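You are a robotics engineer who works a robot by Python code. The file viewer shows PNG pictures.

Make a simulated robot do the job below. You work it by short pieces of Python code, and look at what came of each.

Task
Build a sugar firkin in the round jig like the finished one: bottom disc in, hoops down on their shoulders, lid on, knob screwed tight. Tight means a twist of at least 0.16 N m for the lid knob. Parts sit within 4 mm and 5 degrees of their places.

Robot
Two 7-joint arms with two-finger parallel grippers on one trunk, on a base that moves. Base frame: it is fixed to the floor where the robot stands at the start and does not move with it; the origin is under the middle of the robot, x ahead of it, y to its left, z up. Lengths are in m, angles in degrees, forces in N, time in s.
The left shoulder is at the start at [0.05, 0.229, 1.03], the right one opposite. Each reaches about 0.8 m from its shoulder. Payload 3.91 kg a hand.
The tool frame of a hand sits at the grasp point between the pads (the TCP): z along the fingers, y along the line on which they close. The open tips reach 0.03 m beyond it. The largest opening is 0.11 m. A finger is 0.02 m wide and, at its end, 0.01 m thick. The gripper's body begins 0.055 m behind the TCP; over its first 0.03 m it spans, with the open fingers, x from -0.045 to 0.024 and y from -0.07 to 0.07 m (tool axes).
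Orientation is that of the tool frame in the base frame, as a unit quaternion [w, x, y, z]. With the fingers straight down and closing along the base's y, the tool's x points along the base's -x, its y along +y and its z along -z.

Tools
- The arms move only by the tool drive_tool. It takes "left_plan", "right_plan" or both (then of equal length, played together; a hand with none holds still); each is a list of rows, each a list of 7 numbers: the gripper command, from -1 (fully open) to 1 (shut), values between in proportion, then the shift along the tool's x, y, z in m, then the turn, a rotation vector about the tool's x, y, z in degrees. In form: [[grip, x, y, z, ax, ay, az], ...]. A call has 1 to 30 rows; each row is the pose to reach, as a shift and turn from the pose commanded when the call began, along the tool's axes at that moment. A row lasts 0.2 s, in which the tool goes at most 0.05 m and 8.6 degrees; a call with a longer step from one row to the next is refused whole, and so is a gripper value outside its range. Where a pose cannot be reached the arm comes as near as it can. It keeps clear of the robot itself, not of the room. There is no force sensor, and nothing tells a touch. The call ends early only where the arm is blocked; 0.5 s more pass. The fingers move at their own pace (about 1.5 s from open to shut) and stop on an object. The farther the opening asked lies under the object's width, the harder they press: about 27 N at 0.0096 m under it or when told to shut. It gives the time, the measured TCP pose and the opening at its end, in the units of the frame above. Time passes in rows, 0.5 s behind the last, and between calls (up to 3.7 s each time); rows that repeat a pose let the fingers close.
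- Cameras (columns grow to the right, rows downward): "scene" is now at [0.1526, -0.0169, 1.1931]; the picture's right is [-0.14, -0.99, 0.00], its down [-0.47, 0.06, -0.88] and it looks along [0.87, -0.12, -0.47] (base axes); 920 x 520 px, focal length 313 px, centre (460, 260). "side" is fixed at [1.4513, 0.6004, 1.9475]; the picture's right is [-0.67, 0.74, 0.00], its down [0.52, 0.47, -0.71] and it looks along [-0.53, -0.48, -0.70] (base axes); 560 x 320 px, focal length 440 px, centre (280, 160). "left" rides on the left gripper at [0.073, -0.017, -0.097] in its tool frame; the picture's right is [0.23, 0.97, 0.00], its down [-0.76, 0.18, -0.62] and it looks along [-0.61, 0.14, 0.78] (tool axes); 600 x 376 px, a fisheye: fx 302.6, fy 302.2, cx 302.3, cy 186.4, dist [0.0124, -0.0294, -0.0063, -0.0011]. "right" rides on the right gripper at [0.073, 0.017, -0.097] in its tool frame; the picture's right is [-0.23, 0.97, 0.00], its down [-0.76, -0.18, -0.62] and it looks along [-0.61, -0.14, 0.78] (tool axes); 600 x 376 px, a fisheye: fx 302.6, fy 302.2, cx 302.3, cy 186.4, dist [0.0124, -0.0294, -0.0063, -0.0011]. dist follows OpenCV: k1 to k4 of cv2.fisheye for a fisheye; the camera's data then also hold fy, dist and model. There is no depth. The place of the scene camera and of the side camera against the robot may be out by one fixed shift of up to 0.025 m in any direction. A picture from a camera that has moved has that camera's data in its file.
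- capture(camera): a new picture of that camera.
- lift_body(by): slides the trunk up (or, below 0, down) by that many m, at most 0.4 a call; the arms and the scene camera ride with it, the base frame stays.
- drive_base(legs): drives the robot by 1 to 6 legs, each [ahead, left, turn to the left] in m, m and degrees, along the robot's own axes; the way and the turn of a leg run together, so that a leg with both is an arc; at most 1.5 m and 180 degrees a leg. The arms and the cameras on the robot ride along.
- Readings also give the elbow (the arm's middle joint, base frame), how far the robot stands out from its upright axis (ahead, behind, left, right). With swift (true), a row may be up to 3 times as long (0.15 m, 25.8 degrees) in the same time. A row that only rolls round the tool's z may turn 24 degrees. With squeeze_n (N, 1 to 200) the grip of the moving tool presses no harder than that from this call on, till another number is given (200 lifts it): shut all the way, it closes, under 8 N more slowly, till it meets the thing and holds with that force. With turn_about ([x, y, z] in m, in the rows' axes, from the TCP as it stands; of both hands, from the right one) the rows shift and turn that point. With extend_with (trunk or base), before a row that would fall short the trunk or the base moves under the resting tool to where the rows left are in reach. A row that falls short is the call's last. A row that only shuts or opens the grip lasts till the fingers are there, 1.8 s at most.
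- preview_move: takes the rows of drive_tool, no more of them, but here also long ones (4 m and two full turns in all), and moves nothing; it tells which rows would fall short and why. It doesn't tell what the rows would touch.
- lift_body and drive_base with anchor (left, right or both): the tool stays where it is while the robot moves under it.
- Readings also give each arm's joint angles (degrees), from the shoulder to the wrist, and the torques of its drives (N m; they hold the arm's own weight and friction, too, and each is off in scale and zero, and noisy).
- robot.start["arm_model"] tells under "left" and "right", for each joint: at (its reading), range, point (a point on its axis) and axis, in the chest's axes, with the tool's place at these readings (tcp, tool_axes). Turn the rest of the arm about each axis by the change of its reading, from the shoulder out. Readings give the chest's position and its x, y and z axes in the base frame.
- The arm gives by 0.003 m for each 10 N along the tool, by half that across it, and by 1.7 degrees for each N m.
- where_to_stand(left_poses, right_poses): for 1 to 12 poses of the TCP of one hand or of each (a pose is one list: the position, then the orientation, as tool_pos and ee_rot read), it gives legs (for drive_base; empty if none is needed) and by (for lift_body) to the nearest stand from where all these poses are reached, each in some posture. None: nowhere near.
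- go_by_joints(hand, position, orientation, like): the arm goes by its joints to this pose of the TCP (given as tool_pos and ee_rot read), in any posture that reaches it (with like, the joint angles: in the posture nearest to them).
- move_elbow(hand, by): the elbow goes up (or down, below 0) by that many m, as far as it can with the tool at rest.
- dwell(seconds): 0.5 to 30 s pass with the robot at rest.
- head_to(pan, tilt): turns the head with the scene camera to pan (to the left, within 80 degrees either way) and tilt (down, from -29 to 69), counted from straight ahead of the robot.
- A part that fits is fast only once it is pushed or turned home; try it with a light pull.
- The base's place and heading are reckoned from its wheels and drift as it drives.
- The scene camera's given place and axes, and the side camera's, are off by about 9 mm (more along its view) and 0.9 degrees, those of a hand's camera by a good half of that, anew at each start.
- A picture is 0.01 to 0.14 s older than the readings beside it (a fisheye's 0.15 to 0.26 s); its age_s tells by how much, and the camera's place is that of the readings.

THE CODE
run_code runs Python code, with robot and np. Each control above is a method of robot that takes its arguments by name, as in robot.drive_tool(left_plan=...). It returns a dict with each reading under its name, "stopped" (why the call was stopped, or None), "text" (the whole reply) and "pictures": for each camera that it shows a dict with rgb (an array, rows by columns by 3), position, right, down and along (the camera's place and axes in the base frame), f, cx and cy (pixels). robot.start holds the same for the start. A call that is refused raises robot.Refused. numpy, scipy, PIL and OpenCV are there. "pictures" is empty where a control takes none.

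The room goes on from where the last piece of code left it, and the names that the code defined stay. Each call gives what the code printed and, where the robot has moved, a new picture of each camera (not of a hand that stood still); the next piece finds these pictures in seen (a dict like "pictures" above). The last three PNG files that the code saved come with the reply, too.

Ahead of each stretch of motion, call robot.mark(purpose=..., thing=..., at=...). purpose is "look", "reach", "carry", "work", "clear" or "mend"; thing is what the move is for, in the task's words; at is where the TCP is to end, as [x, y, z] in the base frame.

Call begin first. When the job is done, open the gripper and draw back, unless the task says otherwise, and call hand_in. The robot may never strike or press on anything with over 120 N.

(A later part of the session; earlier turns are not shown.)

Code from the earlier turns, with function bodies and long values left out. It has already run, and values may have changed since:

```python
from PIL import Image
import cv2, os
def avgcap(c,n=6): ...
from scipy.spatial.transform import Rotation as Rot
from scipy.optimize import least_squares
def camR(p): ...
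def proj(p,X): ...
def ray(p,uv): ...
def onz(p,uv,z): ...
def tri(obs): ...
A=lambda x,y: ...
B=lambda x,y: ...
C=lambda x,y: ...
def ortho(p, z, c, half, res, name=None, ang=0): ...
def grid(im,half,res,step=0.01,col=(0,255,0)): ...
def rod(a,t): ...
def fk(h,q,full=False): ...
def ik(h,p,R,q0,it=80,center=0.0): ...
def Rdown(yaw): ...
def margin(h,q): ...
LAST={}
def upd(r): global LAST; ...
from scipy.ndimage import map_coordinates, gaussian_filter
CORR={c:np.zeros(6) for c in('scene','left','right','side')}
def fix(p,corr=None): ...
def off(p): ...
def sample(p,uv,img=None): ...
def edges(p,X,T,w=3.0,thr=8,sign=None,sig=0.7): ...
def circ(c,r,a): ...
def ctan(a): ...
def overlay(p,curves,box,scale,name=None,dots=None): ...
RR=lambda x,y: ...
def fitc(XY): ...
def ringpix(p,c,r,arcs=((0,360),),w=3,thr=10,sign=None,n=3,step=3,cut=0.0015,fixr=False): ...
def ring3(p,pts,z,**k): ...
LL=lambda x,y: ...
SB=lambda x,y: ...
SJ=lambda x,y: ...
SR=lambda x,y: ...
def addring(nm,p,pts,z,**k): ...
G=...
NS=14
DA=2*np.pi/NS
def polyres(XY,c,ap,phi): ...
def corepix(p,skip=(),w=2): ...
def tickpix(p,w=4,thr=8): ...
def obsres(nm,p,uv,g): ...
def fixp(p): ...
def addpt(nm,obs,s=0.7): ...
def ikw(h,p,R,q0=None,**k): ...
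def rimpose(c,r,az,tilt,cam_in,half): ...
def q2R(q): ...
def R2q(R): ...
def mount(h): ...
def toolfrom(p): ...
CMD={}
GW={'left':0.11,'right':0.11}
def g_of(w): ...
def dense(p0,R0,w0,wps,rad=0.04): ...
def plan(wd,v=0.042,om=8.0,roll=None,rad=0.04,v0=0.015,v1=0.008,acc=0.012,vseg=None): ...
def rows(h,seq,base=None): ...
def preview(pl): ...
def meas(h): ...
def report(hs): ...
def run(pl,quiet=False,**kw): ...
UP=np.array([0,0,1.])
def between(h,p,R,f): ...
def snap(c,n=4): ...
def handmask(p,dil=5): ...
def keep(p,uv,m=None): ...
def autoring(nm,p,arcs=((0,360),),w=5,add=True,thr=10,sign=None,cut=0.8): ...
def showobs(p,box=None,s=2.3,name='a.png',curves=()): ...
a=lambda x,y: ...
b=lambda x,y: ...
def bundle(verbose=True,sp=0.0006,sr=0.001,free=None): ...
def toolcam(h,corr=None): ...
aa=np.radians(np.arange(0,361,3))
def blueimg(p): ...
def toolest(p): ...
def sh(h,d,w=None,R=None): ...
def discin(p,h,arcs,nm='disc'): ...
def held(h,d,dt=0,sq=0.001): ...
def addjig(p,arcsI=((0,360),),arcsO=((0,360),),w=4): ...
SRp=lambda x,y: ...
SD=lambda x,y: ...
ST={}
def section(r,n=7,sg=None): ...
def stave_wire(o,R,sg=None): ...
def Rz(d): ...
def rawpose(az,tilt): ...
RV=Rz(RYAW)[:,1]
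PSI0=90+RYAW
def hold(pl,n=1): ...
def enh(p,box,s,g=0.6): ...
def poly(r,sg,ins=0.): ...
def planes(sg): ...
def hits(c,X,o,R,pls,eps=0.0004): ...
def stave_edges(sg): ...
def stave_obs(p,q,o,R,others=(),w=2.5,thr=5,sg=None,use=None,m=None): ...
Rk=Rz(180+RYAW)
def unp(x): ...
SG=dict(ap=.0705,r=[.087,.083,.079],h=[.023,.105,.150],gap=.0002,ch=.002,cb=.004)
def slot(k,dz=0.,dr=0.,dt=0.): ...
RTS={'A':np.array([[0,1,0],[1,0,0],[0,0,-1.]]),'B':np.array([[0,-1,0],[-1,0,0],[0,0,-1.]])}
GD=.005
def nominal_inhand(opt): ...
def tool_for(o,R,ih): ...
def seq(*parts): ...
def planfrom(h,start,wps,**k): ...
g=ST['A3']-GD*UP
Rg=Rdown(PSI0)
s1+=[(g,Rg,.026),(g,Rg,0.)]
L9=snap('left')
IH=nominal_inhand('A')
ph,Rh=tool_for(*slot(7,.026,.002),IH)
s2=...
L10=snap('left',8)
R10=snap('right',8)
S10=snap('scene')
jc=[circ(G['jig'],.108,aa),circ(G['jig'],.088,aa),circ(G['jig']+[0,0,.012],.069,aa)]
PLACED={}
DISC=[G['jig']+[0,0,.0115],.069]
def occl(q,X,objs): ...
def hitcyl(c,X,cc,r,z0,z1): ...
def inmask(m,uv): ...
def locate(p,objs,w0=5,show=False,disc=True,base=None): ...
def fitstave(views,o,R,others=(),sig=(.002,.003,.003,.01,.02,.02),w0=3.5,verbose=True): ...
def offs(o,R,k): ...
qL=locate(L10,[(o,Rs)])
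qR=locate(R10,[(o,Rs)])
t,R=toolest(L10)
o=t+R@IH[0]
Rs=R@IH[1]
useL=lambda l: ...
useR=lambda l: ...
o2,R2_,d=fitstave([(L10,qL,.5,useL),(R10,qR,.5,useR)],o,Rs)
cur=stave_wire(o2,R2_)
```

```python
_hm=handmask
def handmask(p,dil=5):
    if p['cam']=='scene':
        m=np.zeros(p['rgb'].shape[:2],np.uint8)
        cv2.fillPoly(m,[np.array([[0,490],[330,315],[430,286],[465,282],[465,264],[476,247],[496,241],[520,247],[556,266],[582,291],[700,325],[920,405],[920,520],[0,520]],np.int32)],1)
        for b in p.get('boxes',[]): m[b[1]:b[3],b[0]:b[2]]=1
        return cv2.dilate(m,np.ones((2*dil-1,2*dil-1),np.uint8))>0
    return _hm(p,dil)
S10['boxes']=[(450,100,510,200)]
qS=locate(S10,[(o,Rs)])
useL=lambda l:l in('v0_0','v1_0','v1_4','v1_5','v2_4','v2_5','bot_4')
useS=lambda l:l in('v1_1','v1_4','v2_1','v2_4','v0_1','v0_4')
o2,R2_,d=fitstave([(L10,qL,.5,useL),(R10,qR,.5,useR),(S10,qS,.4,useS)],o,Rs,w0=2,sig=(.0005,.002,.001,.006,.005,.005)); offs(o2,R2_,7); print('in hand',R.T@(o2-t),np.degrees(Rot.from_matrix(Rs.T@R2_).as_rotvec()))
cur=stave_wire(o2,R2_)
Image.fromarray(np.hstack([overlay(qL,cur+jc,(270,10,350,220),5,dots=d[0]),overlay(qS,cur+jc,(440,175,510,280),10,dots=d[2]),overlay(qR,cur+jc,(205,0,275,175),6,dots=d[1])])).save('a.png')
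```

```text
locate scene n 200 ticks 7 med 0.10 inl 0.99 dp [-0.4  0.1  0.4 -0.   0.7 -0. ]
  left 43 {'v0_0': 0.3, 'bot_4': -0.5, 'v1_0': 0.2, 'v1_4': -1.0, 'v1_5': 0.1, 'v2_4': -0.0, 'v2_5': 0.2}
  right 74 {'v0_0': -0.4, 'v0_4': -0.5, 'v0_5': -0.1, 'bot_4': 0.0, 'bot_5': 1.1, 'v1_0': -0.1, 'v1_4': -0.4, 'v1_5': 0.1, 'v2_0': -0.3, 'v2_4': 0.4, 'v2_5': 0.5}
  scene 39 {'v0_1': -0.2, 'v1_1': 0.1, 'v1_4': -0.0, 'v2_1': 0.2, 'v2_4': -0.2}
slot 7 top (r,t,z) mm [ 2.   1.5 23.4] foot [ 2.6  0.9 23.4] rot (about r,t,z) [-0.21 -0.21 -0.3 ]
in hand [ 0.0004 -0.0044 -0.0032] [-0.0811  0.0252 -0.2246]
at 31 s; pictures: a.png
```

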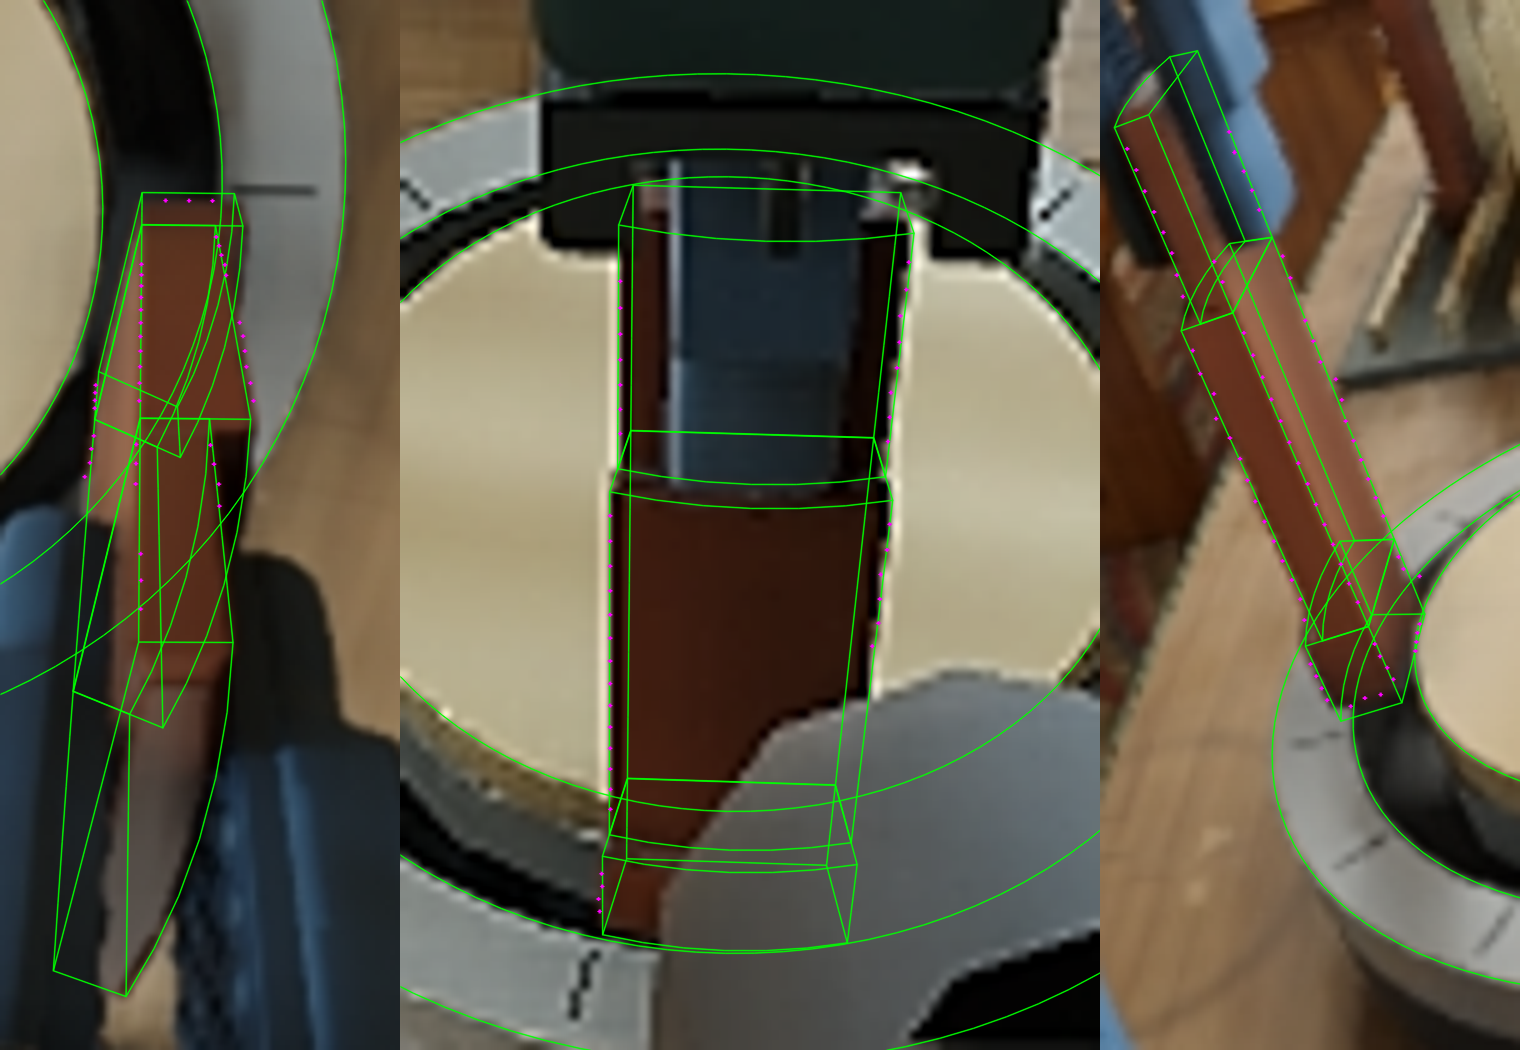

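```python
def lower(k,dr,dt,dz,drot=(0,0,0),stop=None):
    s,Rs=slot(k); p0,R0=CMD['left']; d=Rs@[dr,dt,0]; R1=Rot.from_rotvec(Rs@np.radians(drot)).as_matrix()@R0
    zs=[.0007,.0025,.006,.011,.016,.020]; zs=[z for z in zs if z<dz-.0015]+[dz]
    return [(p0+d*(0.75 if i==0 else 1)-z*UP,R1,0.) for i,z in enumerate(zs)]
s3=lower(7,-.0021,-.0011,.0245)
robot.mark(purpose='carry',thing='stave',at=[float(x) for x in s3[-1][0]])
run(hold({'left':s3},1))
def look(k,ih,scene=False,showit=True,extra=()):
    global Lx,Rx,Sx,qL,qR,qS
    Lx=snap('left',6); Rx=snap('right',6); t,R=toolfrom(Lx); o=t+R@ih[0]; Rs=R@ih[1]; objs=[(o,Rs)]+list(PLACED.values())
    qL=locate(Lx,objs); qR=locate(Rx,objs); t,R=toolest(Lx); print('tool true-cmd',np.round((t-CMD['left'][0])*1e3,1),np.round(np.degrees(Rot.from_matrix(R@CMD['left'][1].T).as_rotvec()),2))
    return t,R
IH1=(np.array([.0004,-.0044,-.004]),RTS['A'])
t,R=look(7,IH1); o=t+R@IH1[0]; Rs=R@IH1[1]; offs(o,Rs,7); cur=stave_wire(o,Rs)
Image.fromarray(np.hstack([overlay(qL,cur+jc,(270,10,350,220),5),overlay(qL,[],(270,10,350,220),5),overlay(qR,cur+jc,(205,0,275,175),6),overlay(qR,[],(205,0,275,175),6)])).save('a.png')
```

```text
left t 32.9 pos [ 0.6485 -0.2254  1.0284] err mm [-0.3 -0.9  0. ] rot [-0.14  0.18  0.02] w 0.0082 q [ 112   10 -112  105  -72   69   -6]
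snap left 25 cam-tool vs cmd mm [ 0.1 -0.3  0.5] deg [ 0.11  0.22 -0.05] spread [0. 0. 0.]
snap right 26 cam-tool vs cmd mm [-0.5 -1.2 -0.9] deg [-0.15  0.15 -0.25] spread [0. 0. 0.]
locate left n 209 ticks 6 med 0.12 inl 0.99 dp [ 0.5 -0.5 -0.6 -0.2 -2.2  0.1]
locate right n 237 ticks 12 med 0.12 inl 0.99 dp [ 0.3  1.  -0.7 -0.3  1.9  0. ]
tool true-cmd [-0.1 -1.   0.6] [ 0.12  0.13 -0.14]
slot 7 top (r,t,z) mm [-0.4  0.3  1.1] foot [-0.   0.1  1.1] rot (about r,t,z) [-0.09 -0.15 -0.14]
at 33 s; pictures: scene, left, side, a.png
```

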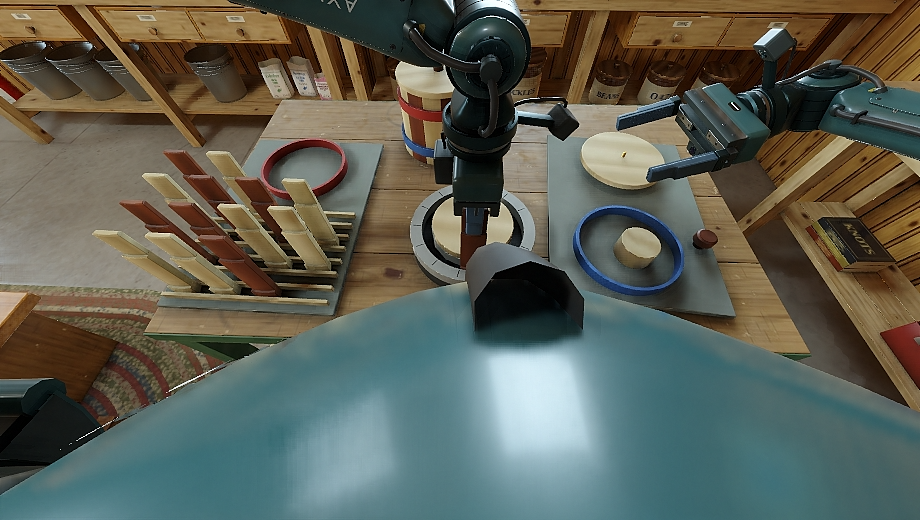

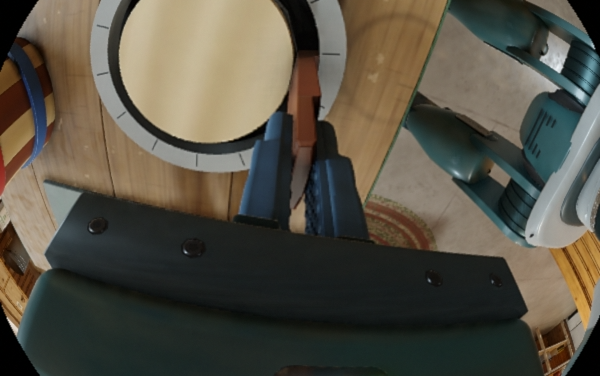

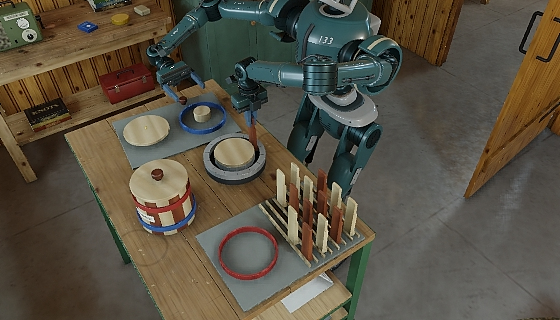

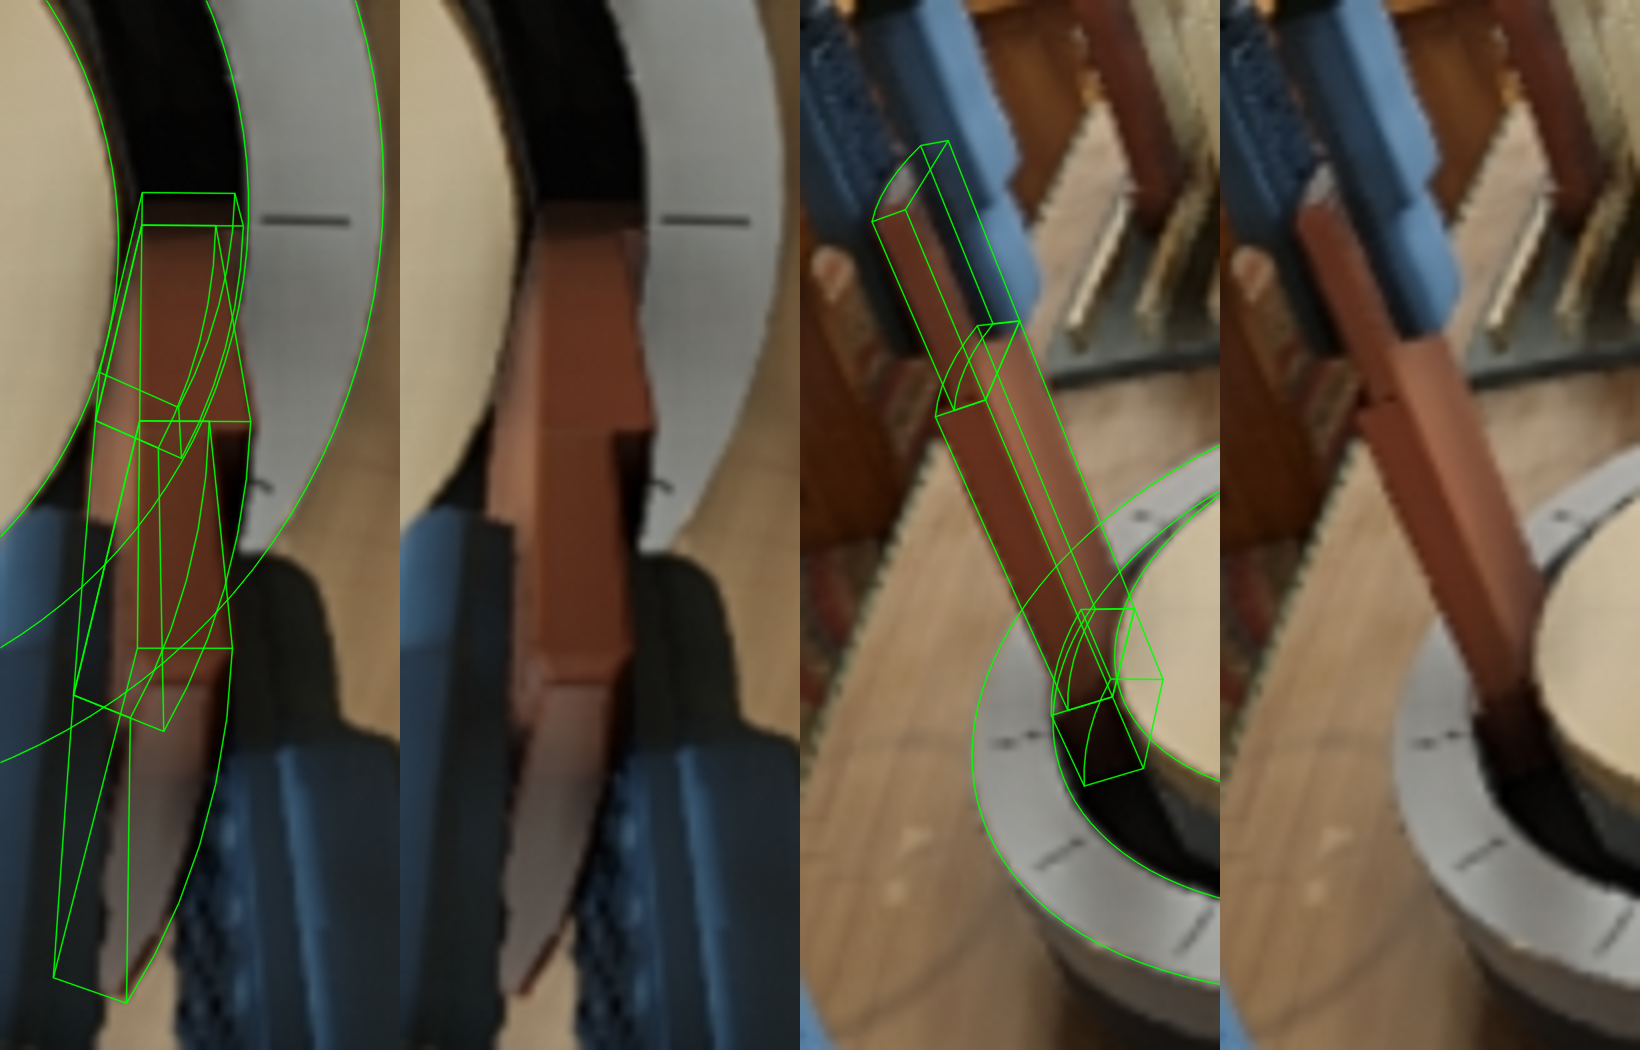

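```python
def sidept(r,z,ins=0.):
    u=np.array([np.cos(DA/2),np.sin(DA/2)]); nn=np.array([-u[1],u[0]]); P=np.outer(r,u)-ins*nn-[SG['ap'],0]
    return np.c_[P,np.full(len(P),z)],np.tile(np.r_[u,0],(len(P),1))
FE={'bot':sidept(np.linspace(.076,.083,5),-.146,.0004),'sh':sidept(np.linspace(.0805,.0815,3),-.0452,.0004),'top':sidept(np.linspace(.0742,.0762,3),0,.003)}
def vert(r,zs): X=np.vstack([sidept([r],z,.0004)[0] for z in zs]); return X,np.tile([0,0,1.],(len(X),1))
FE['in_lo']=vert(.0723,np.linspace(-.10,-.06,6)); FE['in_hi']=vert(.0723,np.linspace(-.035,-.01,6)); FE['out']=vert(.083,np.linspace(-.095,-.055,6))
def feats(p,ih,w=3.5):
    q=toolcam('left'); q['rgb']=p['rgb']; out={}
    for k,(X,T) in FE.items():
        Xt=ih[0]+X@ih[1].T; uv,n,ok=edges(q,Xt,T@ih[1].T,w if k in('bot','sh','top') else 2,2.0)
        out[k]=(uv[ok],n[ok],ok)
    return q,out
def fres(q,F,ih): return {k:(float(np.median(((proj(q,ih[0]+FE[k][0][ok]@ih[1].T)-uv)*n).sum(1))) if ok.sum()>1 else np.nan) for k,(uv,n,ok) in F.items()}
q,F=feats(L10,IH1); REF=fres(q,F,IH1); print(REF); q,F=feats(Lx,IH1); print(fres(q,F,IH1)); q,F=feats(L9,IH1); print(fres(q,F,IH1))
def inhand(p,opt='A',ih0=None):
    ih0=ih0 or IH1; x=np.zeros(5)
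    pose=lambda x:(ih0[0]+x[:3],Rot.from_rotvec([x[3],x[4],0]).as_matrix()@ih0[1])
    for it in range(2):
        q,F=feats(p,pose(x),4.5 if it==0 else 2.5)
        def f(x):
            r=fres(q,F,pose(x)); return np.r_[[0 if np.isnan(r[k]) else (r[k]-REF[k])/s for k,s in zip(FE,(.25,.4,.4,.5,.5,.5))],x/[.002,.0003,.0012,.002,.005]]
        s=least_squares(f,x,loss='soft_l1',x_scale=.001); x=s.x
    r=fres(q,F,pose(x)); print('inhand d mm',np.round(x[:3]*1e3,2),'tilt',np.round(np.degrees(x[3:]),2),'res',{k:round(r[k]-REF[k],1) for k in r})
    p['fd']=np.vstack([F[k][0] for k in F])
    return pose(x)
def psi_of(R): return np.degrees(np.arctan2(-R[1,0],-R[0,0]))
def release_rows(dz=.001):
    p,R=CMD['left']; p=p-dz*UP
    return [(p,R,0.),(p,R,.022)]
def fetch(name,psi_from,psi_to=None,pre=(),roll=None):
    psi_to=PSI0 if psi_to is None else psi_to
    g=ST[name]-GD*UP; st=pre[-1] if pre else (CMD['left'][0],CMD['left'][1],GW['left']); p0=st[0]
    top=np.r_[p0[:2],1.085]; ab=np.r_[g[:2],1.075]; mid=(top+ab)/2+.008*UP
    wps=[(top,Rdown(psi_from),.024),(mid,Rdown((psi_from+psi_to)/2),.028),(ab,Rdown(psi_to),.028),(g,Rdown(psi_to),.026)]
    s=planfrom('left',st,wps,v=.042,v0=.012,v1=.004,acc=.011,rad=[.016,.1,.022],roll=roll)
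    return list(pre)+s+[(g,Rdown(psi_to),.026),(g,Rdown(psi_to),0.)]
def psi_slot(k): return np.degrees(G['phi'][0])+k*360/14-90
s=fetch('B3',psi_slot(7),pre=release_rows()); print(len(s))
robot.mark(purpose='reach',thing='stave',at=[float(x) for x in s[-1][0]])
run({'left':s}); PLACED[7]=slot(7)
def checkplaced(ks=None,name='b.png'):
    Rx=snap('right',6); Sx=snap('scene',3); objs=list(PLACED.values()); qR=locate(Rx,objs); qS=locate(Sx,objs); dots=[[],[]]
    for k in (ks or PLACED):
        oth=[v for j,v in PLACED.items() if j!=k]
        o,R,d=fitstave([(Rx,qR,.5,lambda l:l[0]=='v' and l[1]!='0' or l.startswith('top')),(Sx,qS,.4,lambda l:l[0]=='v' and l[1]!='0' or l.startswith('top'))],*PLACED[k],oth,w0=2.5,sig=(.003,.003,.001,.02,.02,.01),verbose=False)
        offs(o,R,k); PLACED[k]=(o,R); dots[0].append(d[0]); dots[1].append(d[1])
    cur=sum([stave_wire(*PLACED[k]) for k in (ks or PLACED)],[])
    Image.fromarray(np.hstack([overlay(qR,cur,(205,0,425,190),4,dots=np.vstack(dots[0])),overlay(qS,cur,(395,140,555,292),5,dots=np.vstack(dots[1]))])).save(name)
checkplaced()
```

```text
{'bot': 0.16835543268302147, 'sh': 1.432944620424669, 'top': 1.1019966819542277, 'in_lo': 0.02345989748676728, 'in_hi': 0.6167659386602288, 'out': -1.3536409216231946}
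{'bot': 0.24125423728093418, 'sh': 1.4345071076141553, 'top': 1.078261741344615, 'in_lo': 0.04266719384504221, 'in_hi': 0.6456795735574303, 'out': -1.3919761122672893}
{'bot': 0.23251312381684988, 'sh': 1.4122480357941678, 'top': 1.1359894061010614, 'in_lo': 0.4066628744419134, 'in_hi': 1.0318287256269656, 'out': -1.2003944056388784}
16
left t 36.8 pos [0.7114 0.0246 1.0112] err mm [-0.5 -0.6 -0.8] rot [ 0.2  0.3 -0.1] w 0.0083 q [ 114   57 -121  119  -83   75  -36]
snap right 27 cam-tool vs cmd mm [-0.5 -1.2 -1. ] deg [-0.15  0.16 -0.25] spread [0. 0. 0.]
locate right n 225 ticks 12 med 0.13 inl 0.98 dp [ 0.3  0.9 -0.6 -0.2  2.   0.1]
locate scene n 296 ticks 10 med 0.09 inl 1.00 dp [-0.4  0.3  0.2  0.5  0.5 -0.3]
slot 7 top (r,t,z) mm [ 0.1  0.2 -0.1] foot [ 1.2 -0.1 -0.1] rot (about r,t,z) [-0.13 -0.43 -0.17]
at 37 s; pictures: scene, left, side, b.png
```

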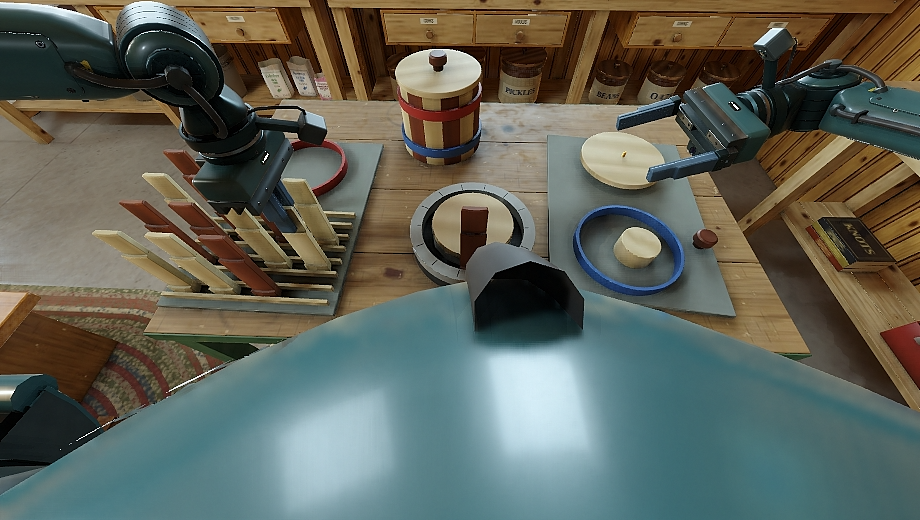

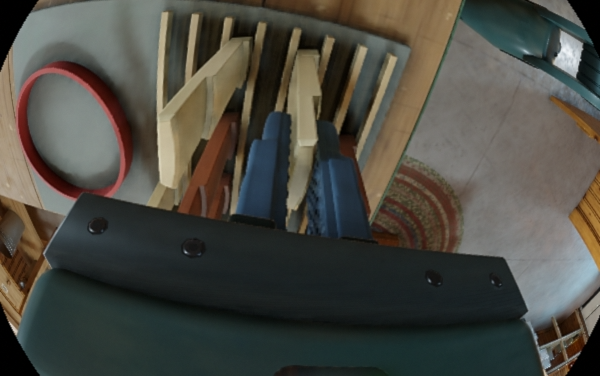

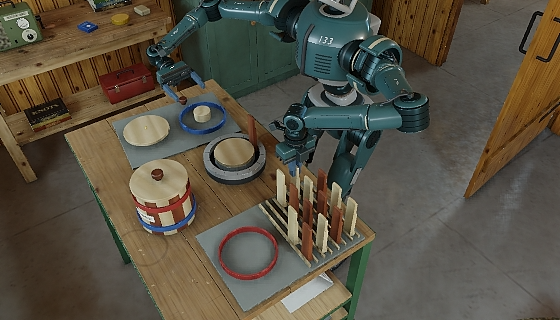

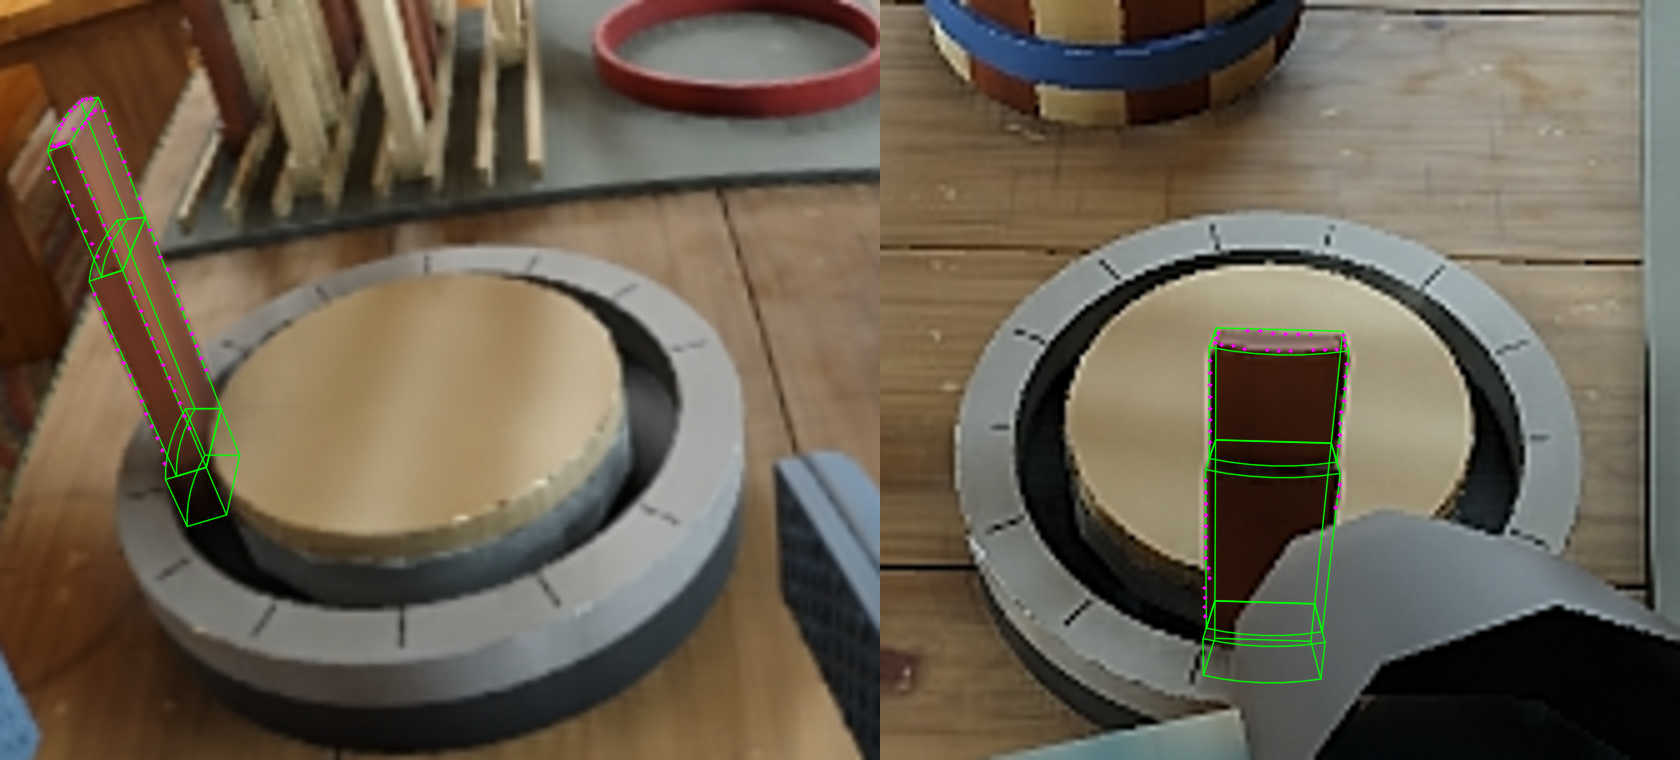

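```python
from scipy.spatial import cKDTree
RACK=[k for k in ST if k not in('A3','B3')]
def surf(sg=None):
    sg=sg or SG; P=[]; z0=0
    for r,z1 in zip(sg['r'],sg['h']):
        s=section(r,4,sg); o=np.vstack([np.linspace(s[i],s[i+1],max(2,int(np.linalg.norm(s[i+1]-s[i])/.002)),endpoint=False) for i in range(6)])
        for z in np.linspace(z0,z1,int((z1-z0)/.004)+1): P.append(np.c_[o,np.full(len(o),z-.15)])
        z0=z1
    return np.vstack(P)
SURF=surf()
def fingerpts(w):
    return np.array([[x,s*(w/2+y),z] for s in(-1,1) for x in np.linspace(-.01,.01,5) for z in np.linspace(-.055,.03,18) for y in(0,.01 if z>.008 else .019)])
def obstacles(skip=()):
    P=[o+SURF@R.T for k,(o,R) in PLACED.items() if k not in skip]+[ST[k]-Rk[:,0]*.004+SURF@Rk.T for k in RACK if k not in skip]
    a=np.radians(np.arange(0,360,1.5))
    P+=[circ(DISC[0],r,a) for r in np.arange(.069,0,-.003)]+[circ(G['jig'],r,a) for r in np.arange(.088,.109,.004)]+[circ(DISC[0]-UP*z,.069,a) for z in(.004,.008)]
    P+=[circ([1.0165,-.235,z],.09,a) for z in np.arange(.86,1.05,.01)]
    return cKDTree(np.vstack(P))
def clearance(s,ih=None,skip=(),start=None):
    T=obstacles(skip); out=[]; prev=start or (CMD['left'][0],CMD['left'][1],GW['left'])
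    for p,R,w in s:
        ds=[]
        for f in(.33,.67,1):
            pp=prev[0]+(p-prev[0])*f; Rr=prev[1]@Rot.from_rotvec(Rot.from_matrix(prev[1].T@R).as_rotvec()*f).as_matrix()
            X=fingerpts(max(w,.008)); X=X if ih is None else np.vstack([X,ih[0]+SURF[::3]@ih[1].T])
            ds.append(T.query(pp+X@Rr.T)[0].min())
        out.append(min(ds)); prev=(p,R,w)
    return np.round(np.array(out)*1e3).astype(int)
def carry(k,ih,psi0,psi1,via=None,hov=(.0265,.002,.002),pre=(.05,0,.022),roll=13):
    g=CMD['left'][0].copy(); ph,Rh=tool_for(*slot(k,*hov),ih); pp,_=tool_for(*slot(k,*pre),ih)
    v=(g-ST['A3'])@RV; ex=g+.06*UP-RV*(v+.05)
    pts=[g+.03*UP]+([g+.05*UP-RV*(v*.5+.02)] if v>.03 else [])+[ex]+([] if via is None else [np.r_[x,pp[2]+.004] for x in via])+[pp]
    i0=1 if v>.03 else 0; d=np.r_[0,np.cumsum([np.linalg.norm(pts[i+1]-pts[i])*(i>=i0) for i in range(len(pts)-1)])]; d/=d[-1]
    wps=[(p,Rdown(psi0+(psi1-psi0)*f),0.) for p,f in zip(pts,d)]+[(ph,Rh,0.)]
    rad=[.018]+[.06]*(len(pts)-2)+[.016]
    return plan({'left':wps},v=.04,v0=.008,v1=.004,acc=.009,rad=rad,roll=roll,vseg=[.04]*len(pts)+[.014])['left']
Lg=snap('left',6); IHc=inhand(Lg)
s=carry(8,IHc,PSI0,psi_slot(8),via=[(0.70,-0.19)],pre=(.05,-.008,.018),roll=None); print(clearance(s,IHc)); r=preview({'left':s})
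overlay(toolcam('left')|{'rgb':Lg['rgb']},stave_wire(*IHc),(270,10,350,220),5,'a.png',dots=Lg['fd']);
```

```text
snap left 29 cam-tool vs cmd mm [ 0.2 -0.1 -0.6] deg [0.2  0.18 0.01] spread [0. 0. 0.]
inhand d mm [ 0.17 -0.18  0.79] tilt [0.05 0.07] res {'bot': -0.1, 'sh': 0.9, 'top': -0.2, 'in_lo': 0.8, 'in_hi': -0.2, 'out': 0.1}
[24 25 33 38 52 31 23 20 19 10  6  8  1  2]
14 rows: every row is in reach
at 37 s; pictures: scene, side, a.png
```

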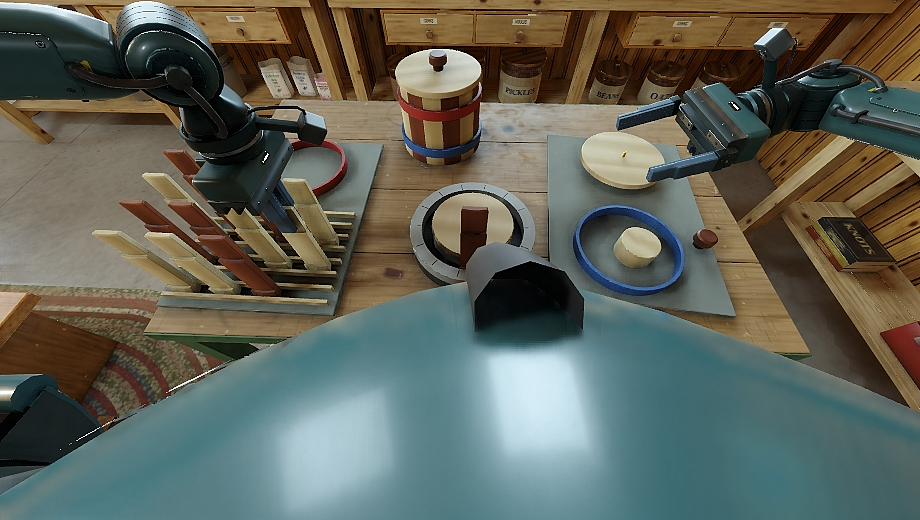

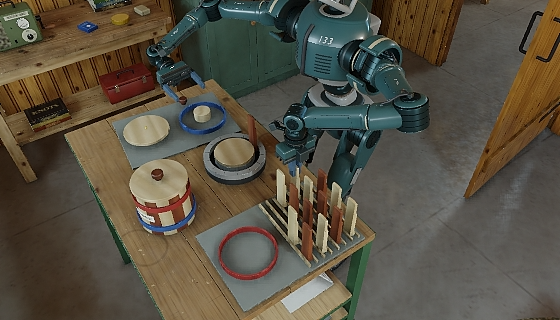

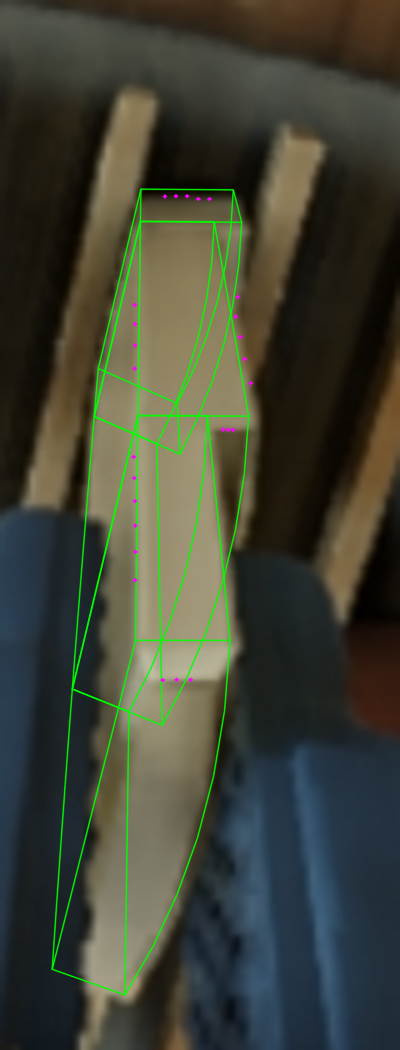

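```python
s=carry(8,IHc,PSI0,psi_slot(8),via=[(0.705,-0.20),(0.69,-0.255)],pre=(.054,.002,.016),roll=None); print(clearance(s,IHc))
robot.mark(purpose='carry',thing='stave',at=[float(x) for x in s[-1][0]])
run(hold({'left':s},2))
def athover(k,ih0=None,name='a.png'):
    global IHc,OFF,Lx,Rx,qL,qR
    t,R=look(k,IHc); IHc=inhand(Lx,ih0=ih0); o=t+R@IHc[0]; Rs=R@IHc[1]; OFF=offs(o,Rs,k)
    o2,R2_,d=fitstave([(Rx,qR,.5,lambda l:l[0]=='v' or l.startswith('bot'))],o,Rs,list(PLACED.values()),w0=2,sig=(.001,.001,.001,.004,.004,.004),verbose=False); print('  by the right camera:',end=' '); offs(o2,R2_,k)
    cur=stave_wire(o,Rs); u=proj(qR,np.vstack(cur)); x0=int(u[:,0].mean()-45)
    Image.fromarray(np.hstack([overlay(qL,cur+jc,(265,10,355,220),5,dots=Lx['fd']),overlay(qR,cur+jc,(x0,0,x0+90,175),6),overlay(qR,[],(x0,0,x0+90,175),6)])).save(name)
athover(8)
```

```text
[24 26 33 40 49 31 23 24 26 18  9 11  4  3]
left t 40.1 pos [ 0.6475 -0.2605  1.0547] err mm [ 0.9  0.2 -0.5] rot [-0.    0.18 -0.04] w 0.0082 q [ 115    4 -110   98  -66   70   18]
snap left 30 cam-tool vs cmd mm [ 1.5  0.1 -1.5] deg [ 0.11  0.26 -0.08] spread [0. 0. 0.]
snap right 31 cam-tool vs cmd mm [-0.6 -1.1 -0.9] deg [-0.15  0.15 -0.25] spread [0. 0. 0.]
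locate left n 213 ticks 6 med 0.13 inl 0.99 dp [ 1.7 -1.  -1.3  0.3 -0.8 -0.2]
locate right n 218 ticks 11 med 0.13 inl 0.99 dp [ 0.4  1.1 -0.6 -0.   2.   0.1]
tool true-cmd [ 0.8 -2.1 -1.1] [ 0.11  0.21 -0.1 ]
inhand d mm [0.23 0.06 0.78] tilt [-0.01  0.12] res {'bot': -0.1, 'sh': 1.0, 'top': -0.2, 'in_lo': -0.8, 'in_hi': -0.1, 'out': 0.8}
slot 8 top (r,t,z) mm [ 1.9  4.3 25.4] foot [ 2.5  4.  25.4] rot (about r,t,z) [-0.11 -0.24 -0.1 ]
  by the right camera: slot 8 top (r,t,z) mm [ 2.1  5.1 25.4] foot [ 2.3  4.9 25.4] rot (about r,t,z) [-0.08 -0.08 -0.23]
at 40 s; pictures: scene, left, side, a.png
```

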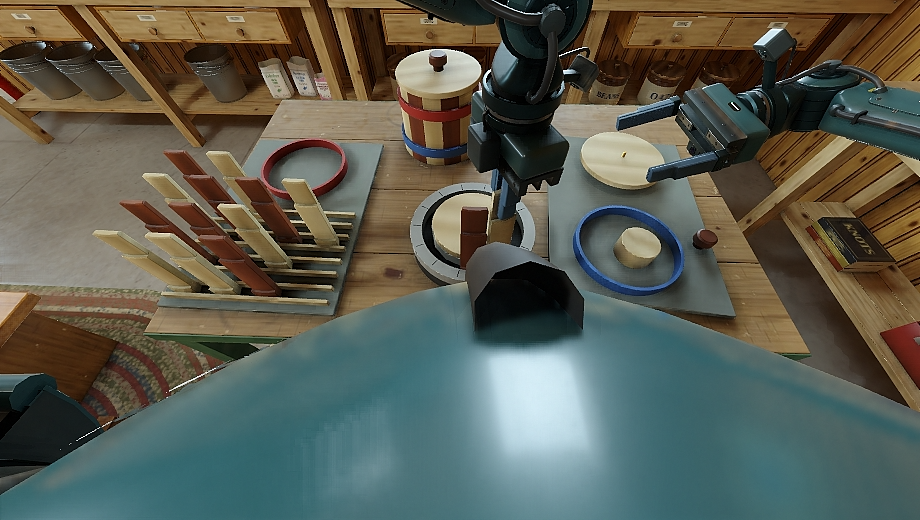

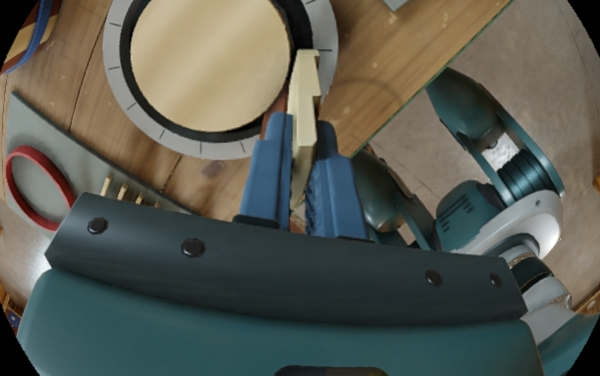

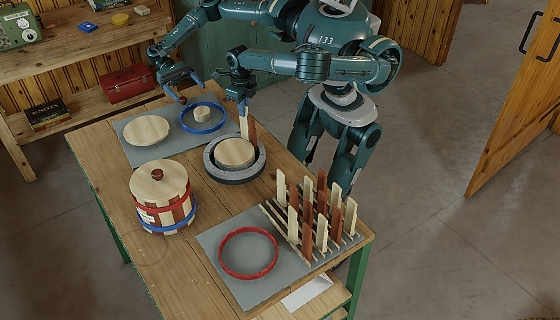

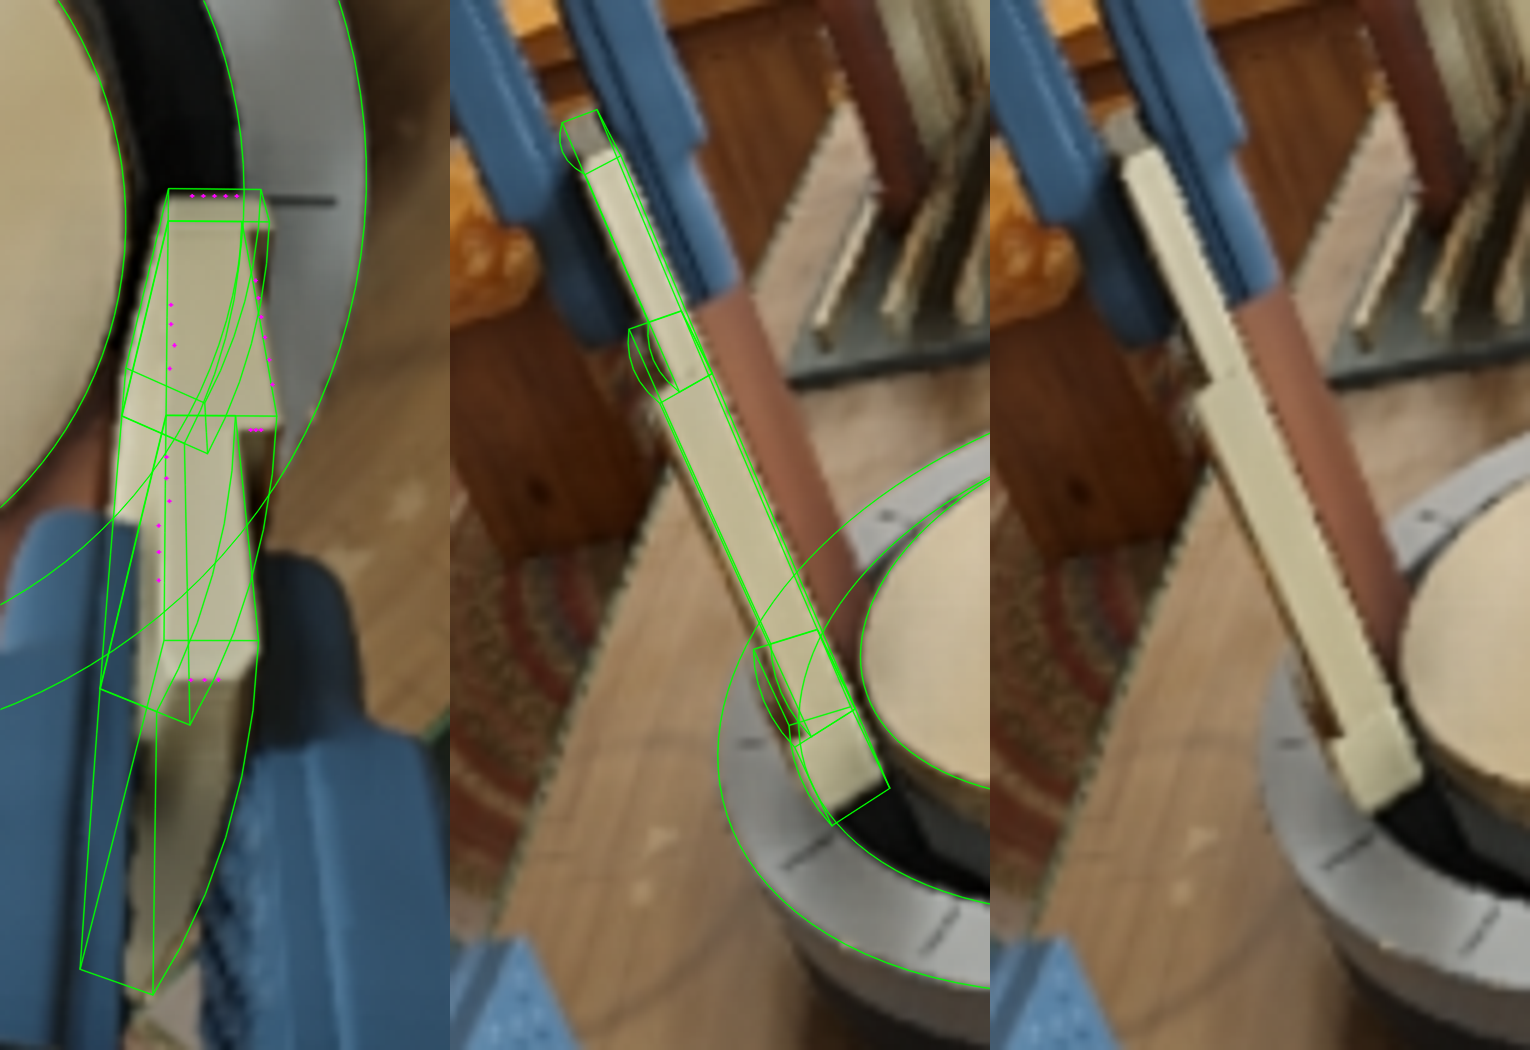

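```python
def seat(k,tr=.0002,tt=.0001,extra=0.,name='a.png'):
    global OFF2,IH2
    top,foot,rv=OFF; m=.65*foot+.35*top
    s3=lower(k,tr-m[0],tt-m[1],foot[2]+extra,drot=(0,0,0))
    robot.mark(purpose='carry',thing='stave',at=[float(x) for x in s3[-1][0]])
    run(hold({'left':s3},1)); return inslot(k,name)
def inslot(k,name='a.png'):
    global OFF2,IH2
    t,R=look(k,IHc); q,F=feats(Lx,IHc); r=fres(q,F,IHc); q,F=feats(Lh,IHc); r0=fres(q,F,IHc); slip={k_:round(r[k_]-r0[k_],1) for k_ in r}; print('slip px',slip)
    o=t+R@IHc[0]; Rs=R@IHc[1]; OFF2=offs(o,Rs,k)
    cur=stave_wire(o,Rs); u=proj(qR,np.vstack(cur)); x0=int(u[:,0].mean()-45)
    Image.fromarray(np.hstack([overlay(qL,[],(265,10,355,220),4),overlay(qR,cur+jc,(x0,0,x0+90,175),4.8),overlay(qR,[],(x0,0,x0+90,175),4.8)])).save(name)
    return abs(slip['top'])<.8 and abs(slip['sh'])<.9 and OFF2[1][2]<.002
Lh=Lx
ok=seat(8); print(ok)
```

```text
left t 42.0 pos [ 0.6472 -0.2574  1.0299] err mm [-0.5 -1.1  0.1] rot [0.09 0.11 0.05] w 0.0082 q [ 113    4 -112   99  -69   68   19]
snap left 32 cam-tool vs cmd mm [ 0.8 -0.7 -0.4] deg [ 0.08  0.01 -0.2 ] spread [0. 0. 0.]
snap right 33 cam-tool vs cmd mm [-0.5 -1.2 -1. ] deg [-0.15  0.15 -0.25] spread [0. 0. 0.]
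locate left n 207 ticks 6 med 0.14 inl 0.99 dp [ 1.2 -0.3  0.2 -0.4 -0.3 -2.3]
locate right n 225 ticks 12 med 0.13 inl 1.00 dp [ 0.4  1.  -0.5  0.   1.8 -0.3]
tool true-cmd [-0.1 -1.2 -0.7] [ 0.14 -0.07 -0.11]
slip px {'bot': 0.6, 'sh': 0.0, 'top': -0.0, 'in_lo': 1.8, 'in_hi': -0.2, 'out': -0.0}
slot 8 top (r,t,z) mm [ 0.6 -0.7  0.4] foot [ 0.5 -0.9  0.4] rot (about r,t,z) [-0.07  0.04 -0.11]
True
at 42 s; pictures: scene, left, side, a.png
```

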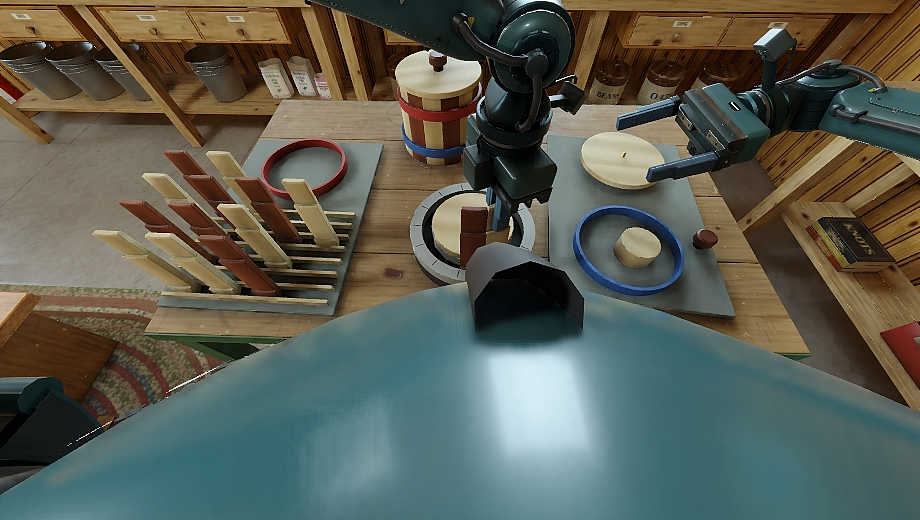

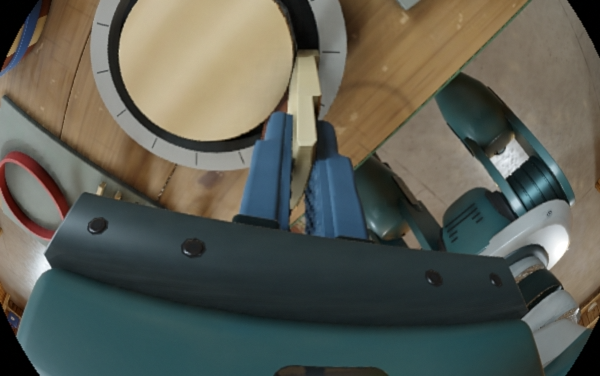

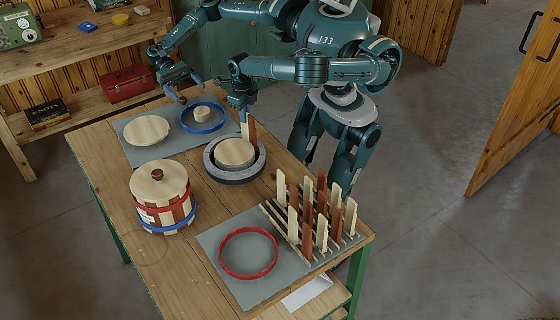

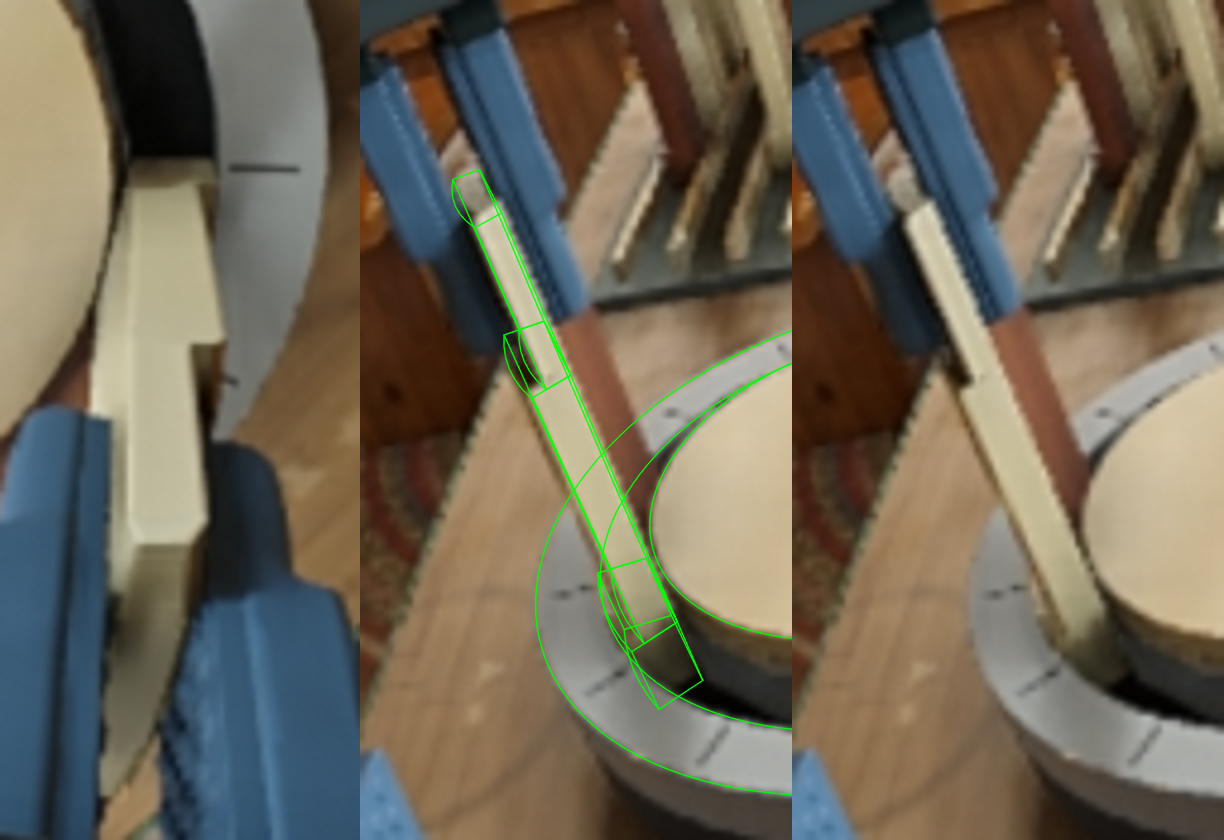

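```python
def letgo(k,name,psi_to=None,roll=None,psi_from=None):
    top,foot,rv=OFF2; s_,Rs=slot(k); p,R=CMD['left']; tc=-.6*(.5*foot[1]+.5*top[1]); tc=tc if abs(tc)>.0003 else 0
    p=p+Rs@[0,tc,-np.clip(foot[2],0,.002)]; pre=[(p,R,0.),(p,R,.022)]
    s=fetch(name,psi_slot(k) if psi_from is None else psi_from,psi_to,pre=pre,roll=roll); RACK.remove(name)
    c=clearance(s[2:],skip=(k,),start=s[1]); print('fetch clearance',c); assert c.min()>=5
    robot.mark(purpose='reach',thing='stave',at=[float(x) for x in s[-1][0]])
    run({'left':s}); PLACED[k]=slot(k)
    assert .007<LAST['left_width']<.0095
letgo(8,'A2'); checkplaced([7,8])
Lg=snap('left',6); IHc=inhand(Lg)
s=carry(9,IHc,PSI0,psi_slot(9),via=[(0.705,-0.22)],pre=(.054,.002,.016),roll=None); print(clearance(s,IHc))
```

```text
fetch clearance [ 8  9 17 24 37 73 91 73 62 38 30 22 15 15 15 24]
left t 46.5 pos [0.677  0.1015 1.0115] err mm [-0.9 -1.5 -0.5] rot [-0.07  0.09 -0.01] w 0.0082 q [ 120   76 -124  127  -87   82  -45]
snap right 34 cam-tool vs cmd mm [-0.5 -1.1 -0.9] deg [-0.15  0.15 -0.24] spread [0. 0. 0.]
locate right n 233 ticks 12 med 0.12 inl 0.99 dp [ 0.3  1.1 -0.2  0.2  2.2 -0. ]
locate scene n 272 ticks 10 med 0.10 inl 0.99 dp [-0.8  0.2  0.3  0.4  1.2 -0.1]
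slot 7 top (r,t,z) mm [-0.1  0.3 -0.5] foot [ 0.9 -0.8 -0.5] rot (about r,t,z) [-0.41 -0.39 -0.26]
slot 8 top (r,t,z) mm [ 0.3 -0.7 -0.8] foot [ 0.7 -0.9 -0.8] rot (about r,t,z) [-0.08 -0.17 -0.02]
snap left 36 cam-tool vs cmd mm [-0.2 -0.6 -0.5] deg [-0.01  0.18  0.03] spread [0. 0. 0.]
inhand d mm [-1.17 -0.19  0.14] tilt [ 0.02 -0.14] res {'bot': 0.0, 'sh': -0.0, 'top': -0.0, 'in_lo': 0.4, 'in_hi': 0.1, 'out': -0.2}
[24 25 33 41 63 88 53 32 23 23 22 14  4  9  4  4]
at 47 s; pictures: scene, left, side, b.png
```

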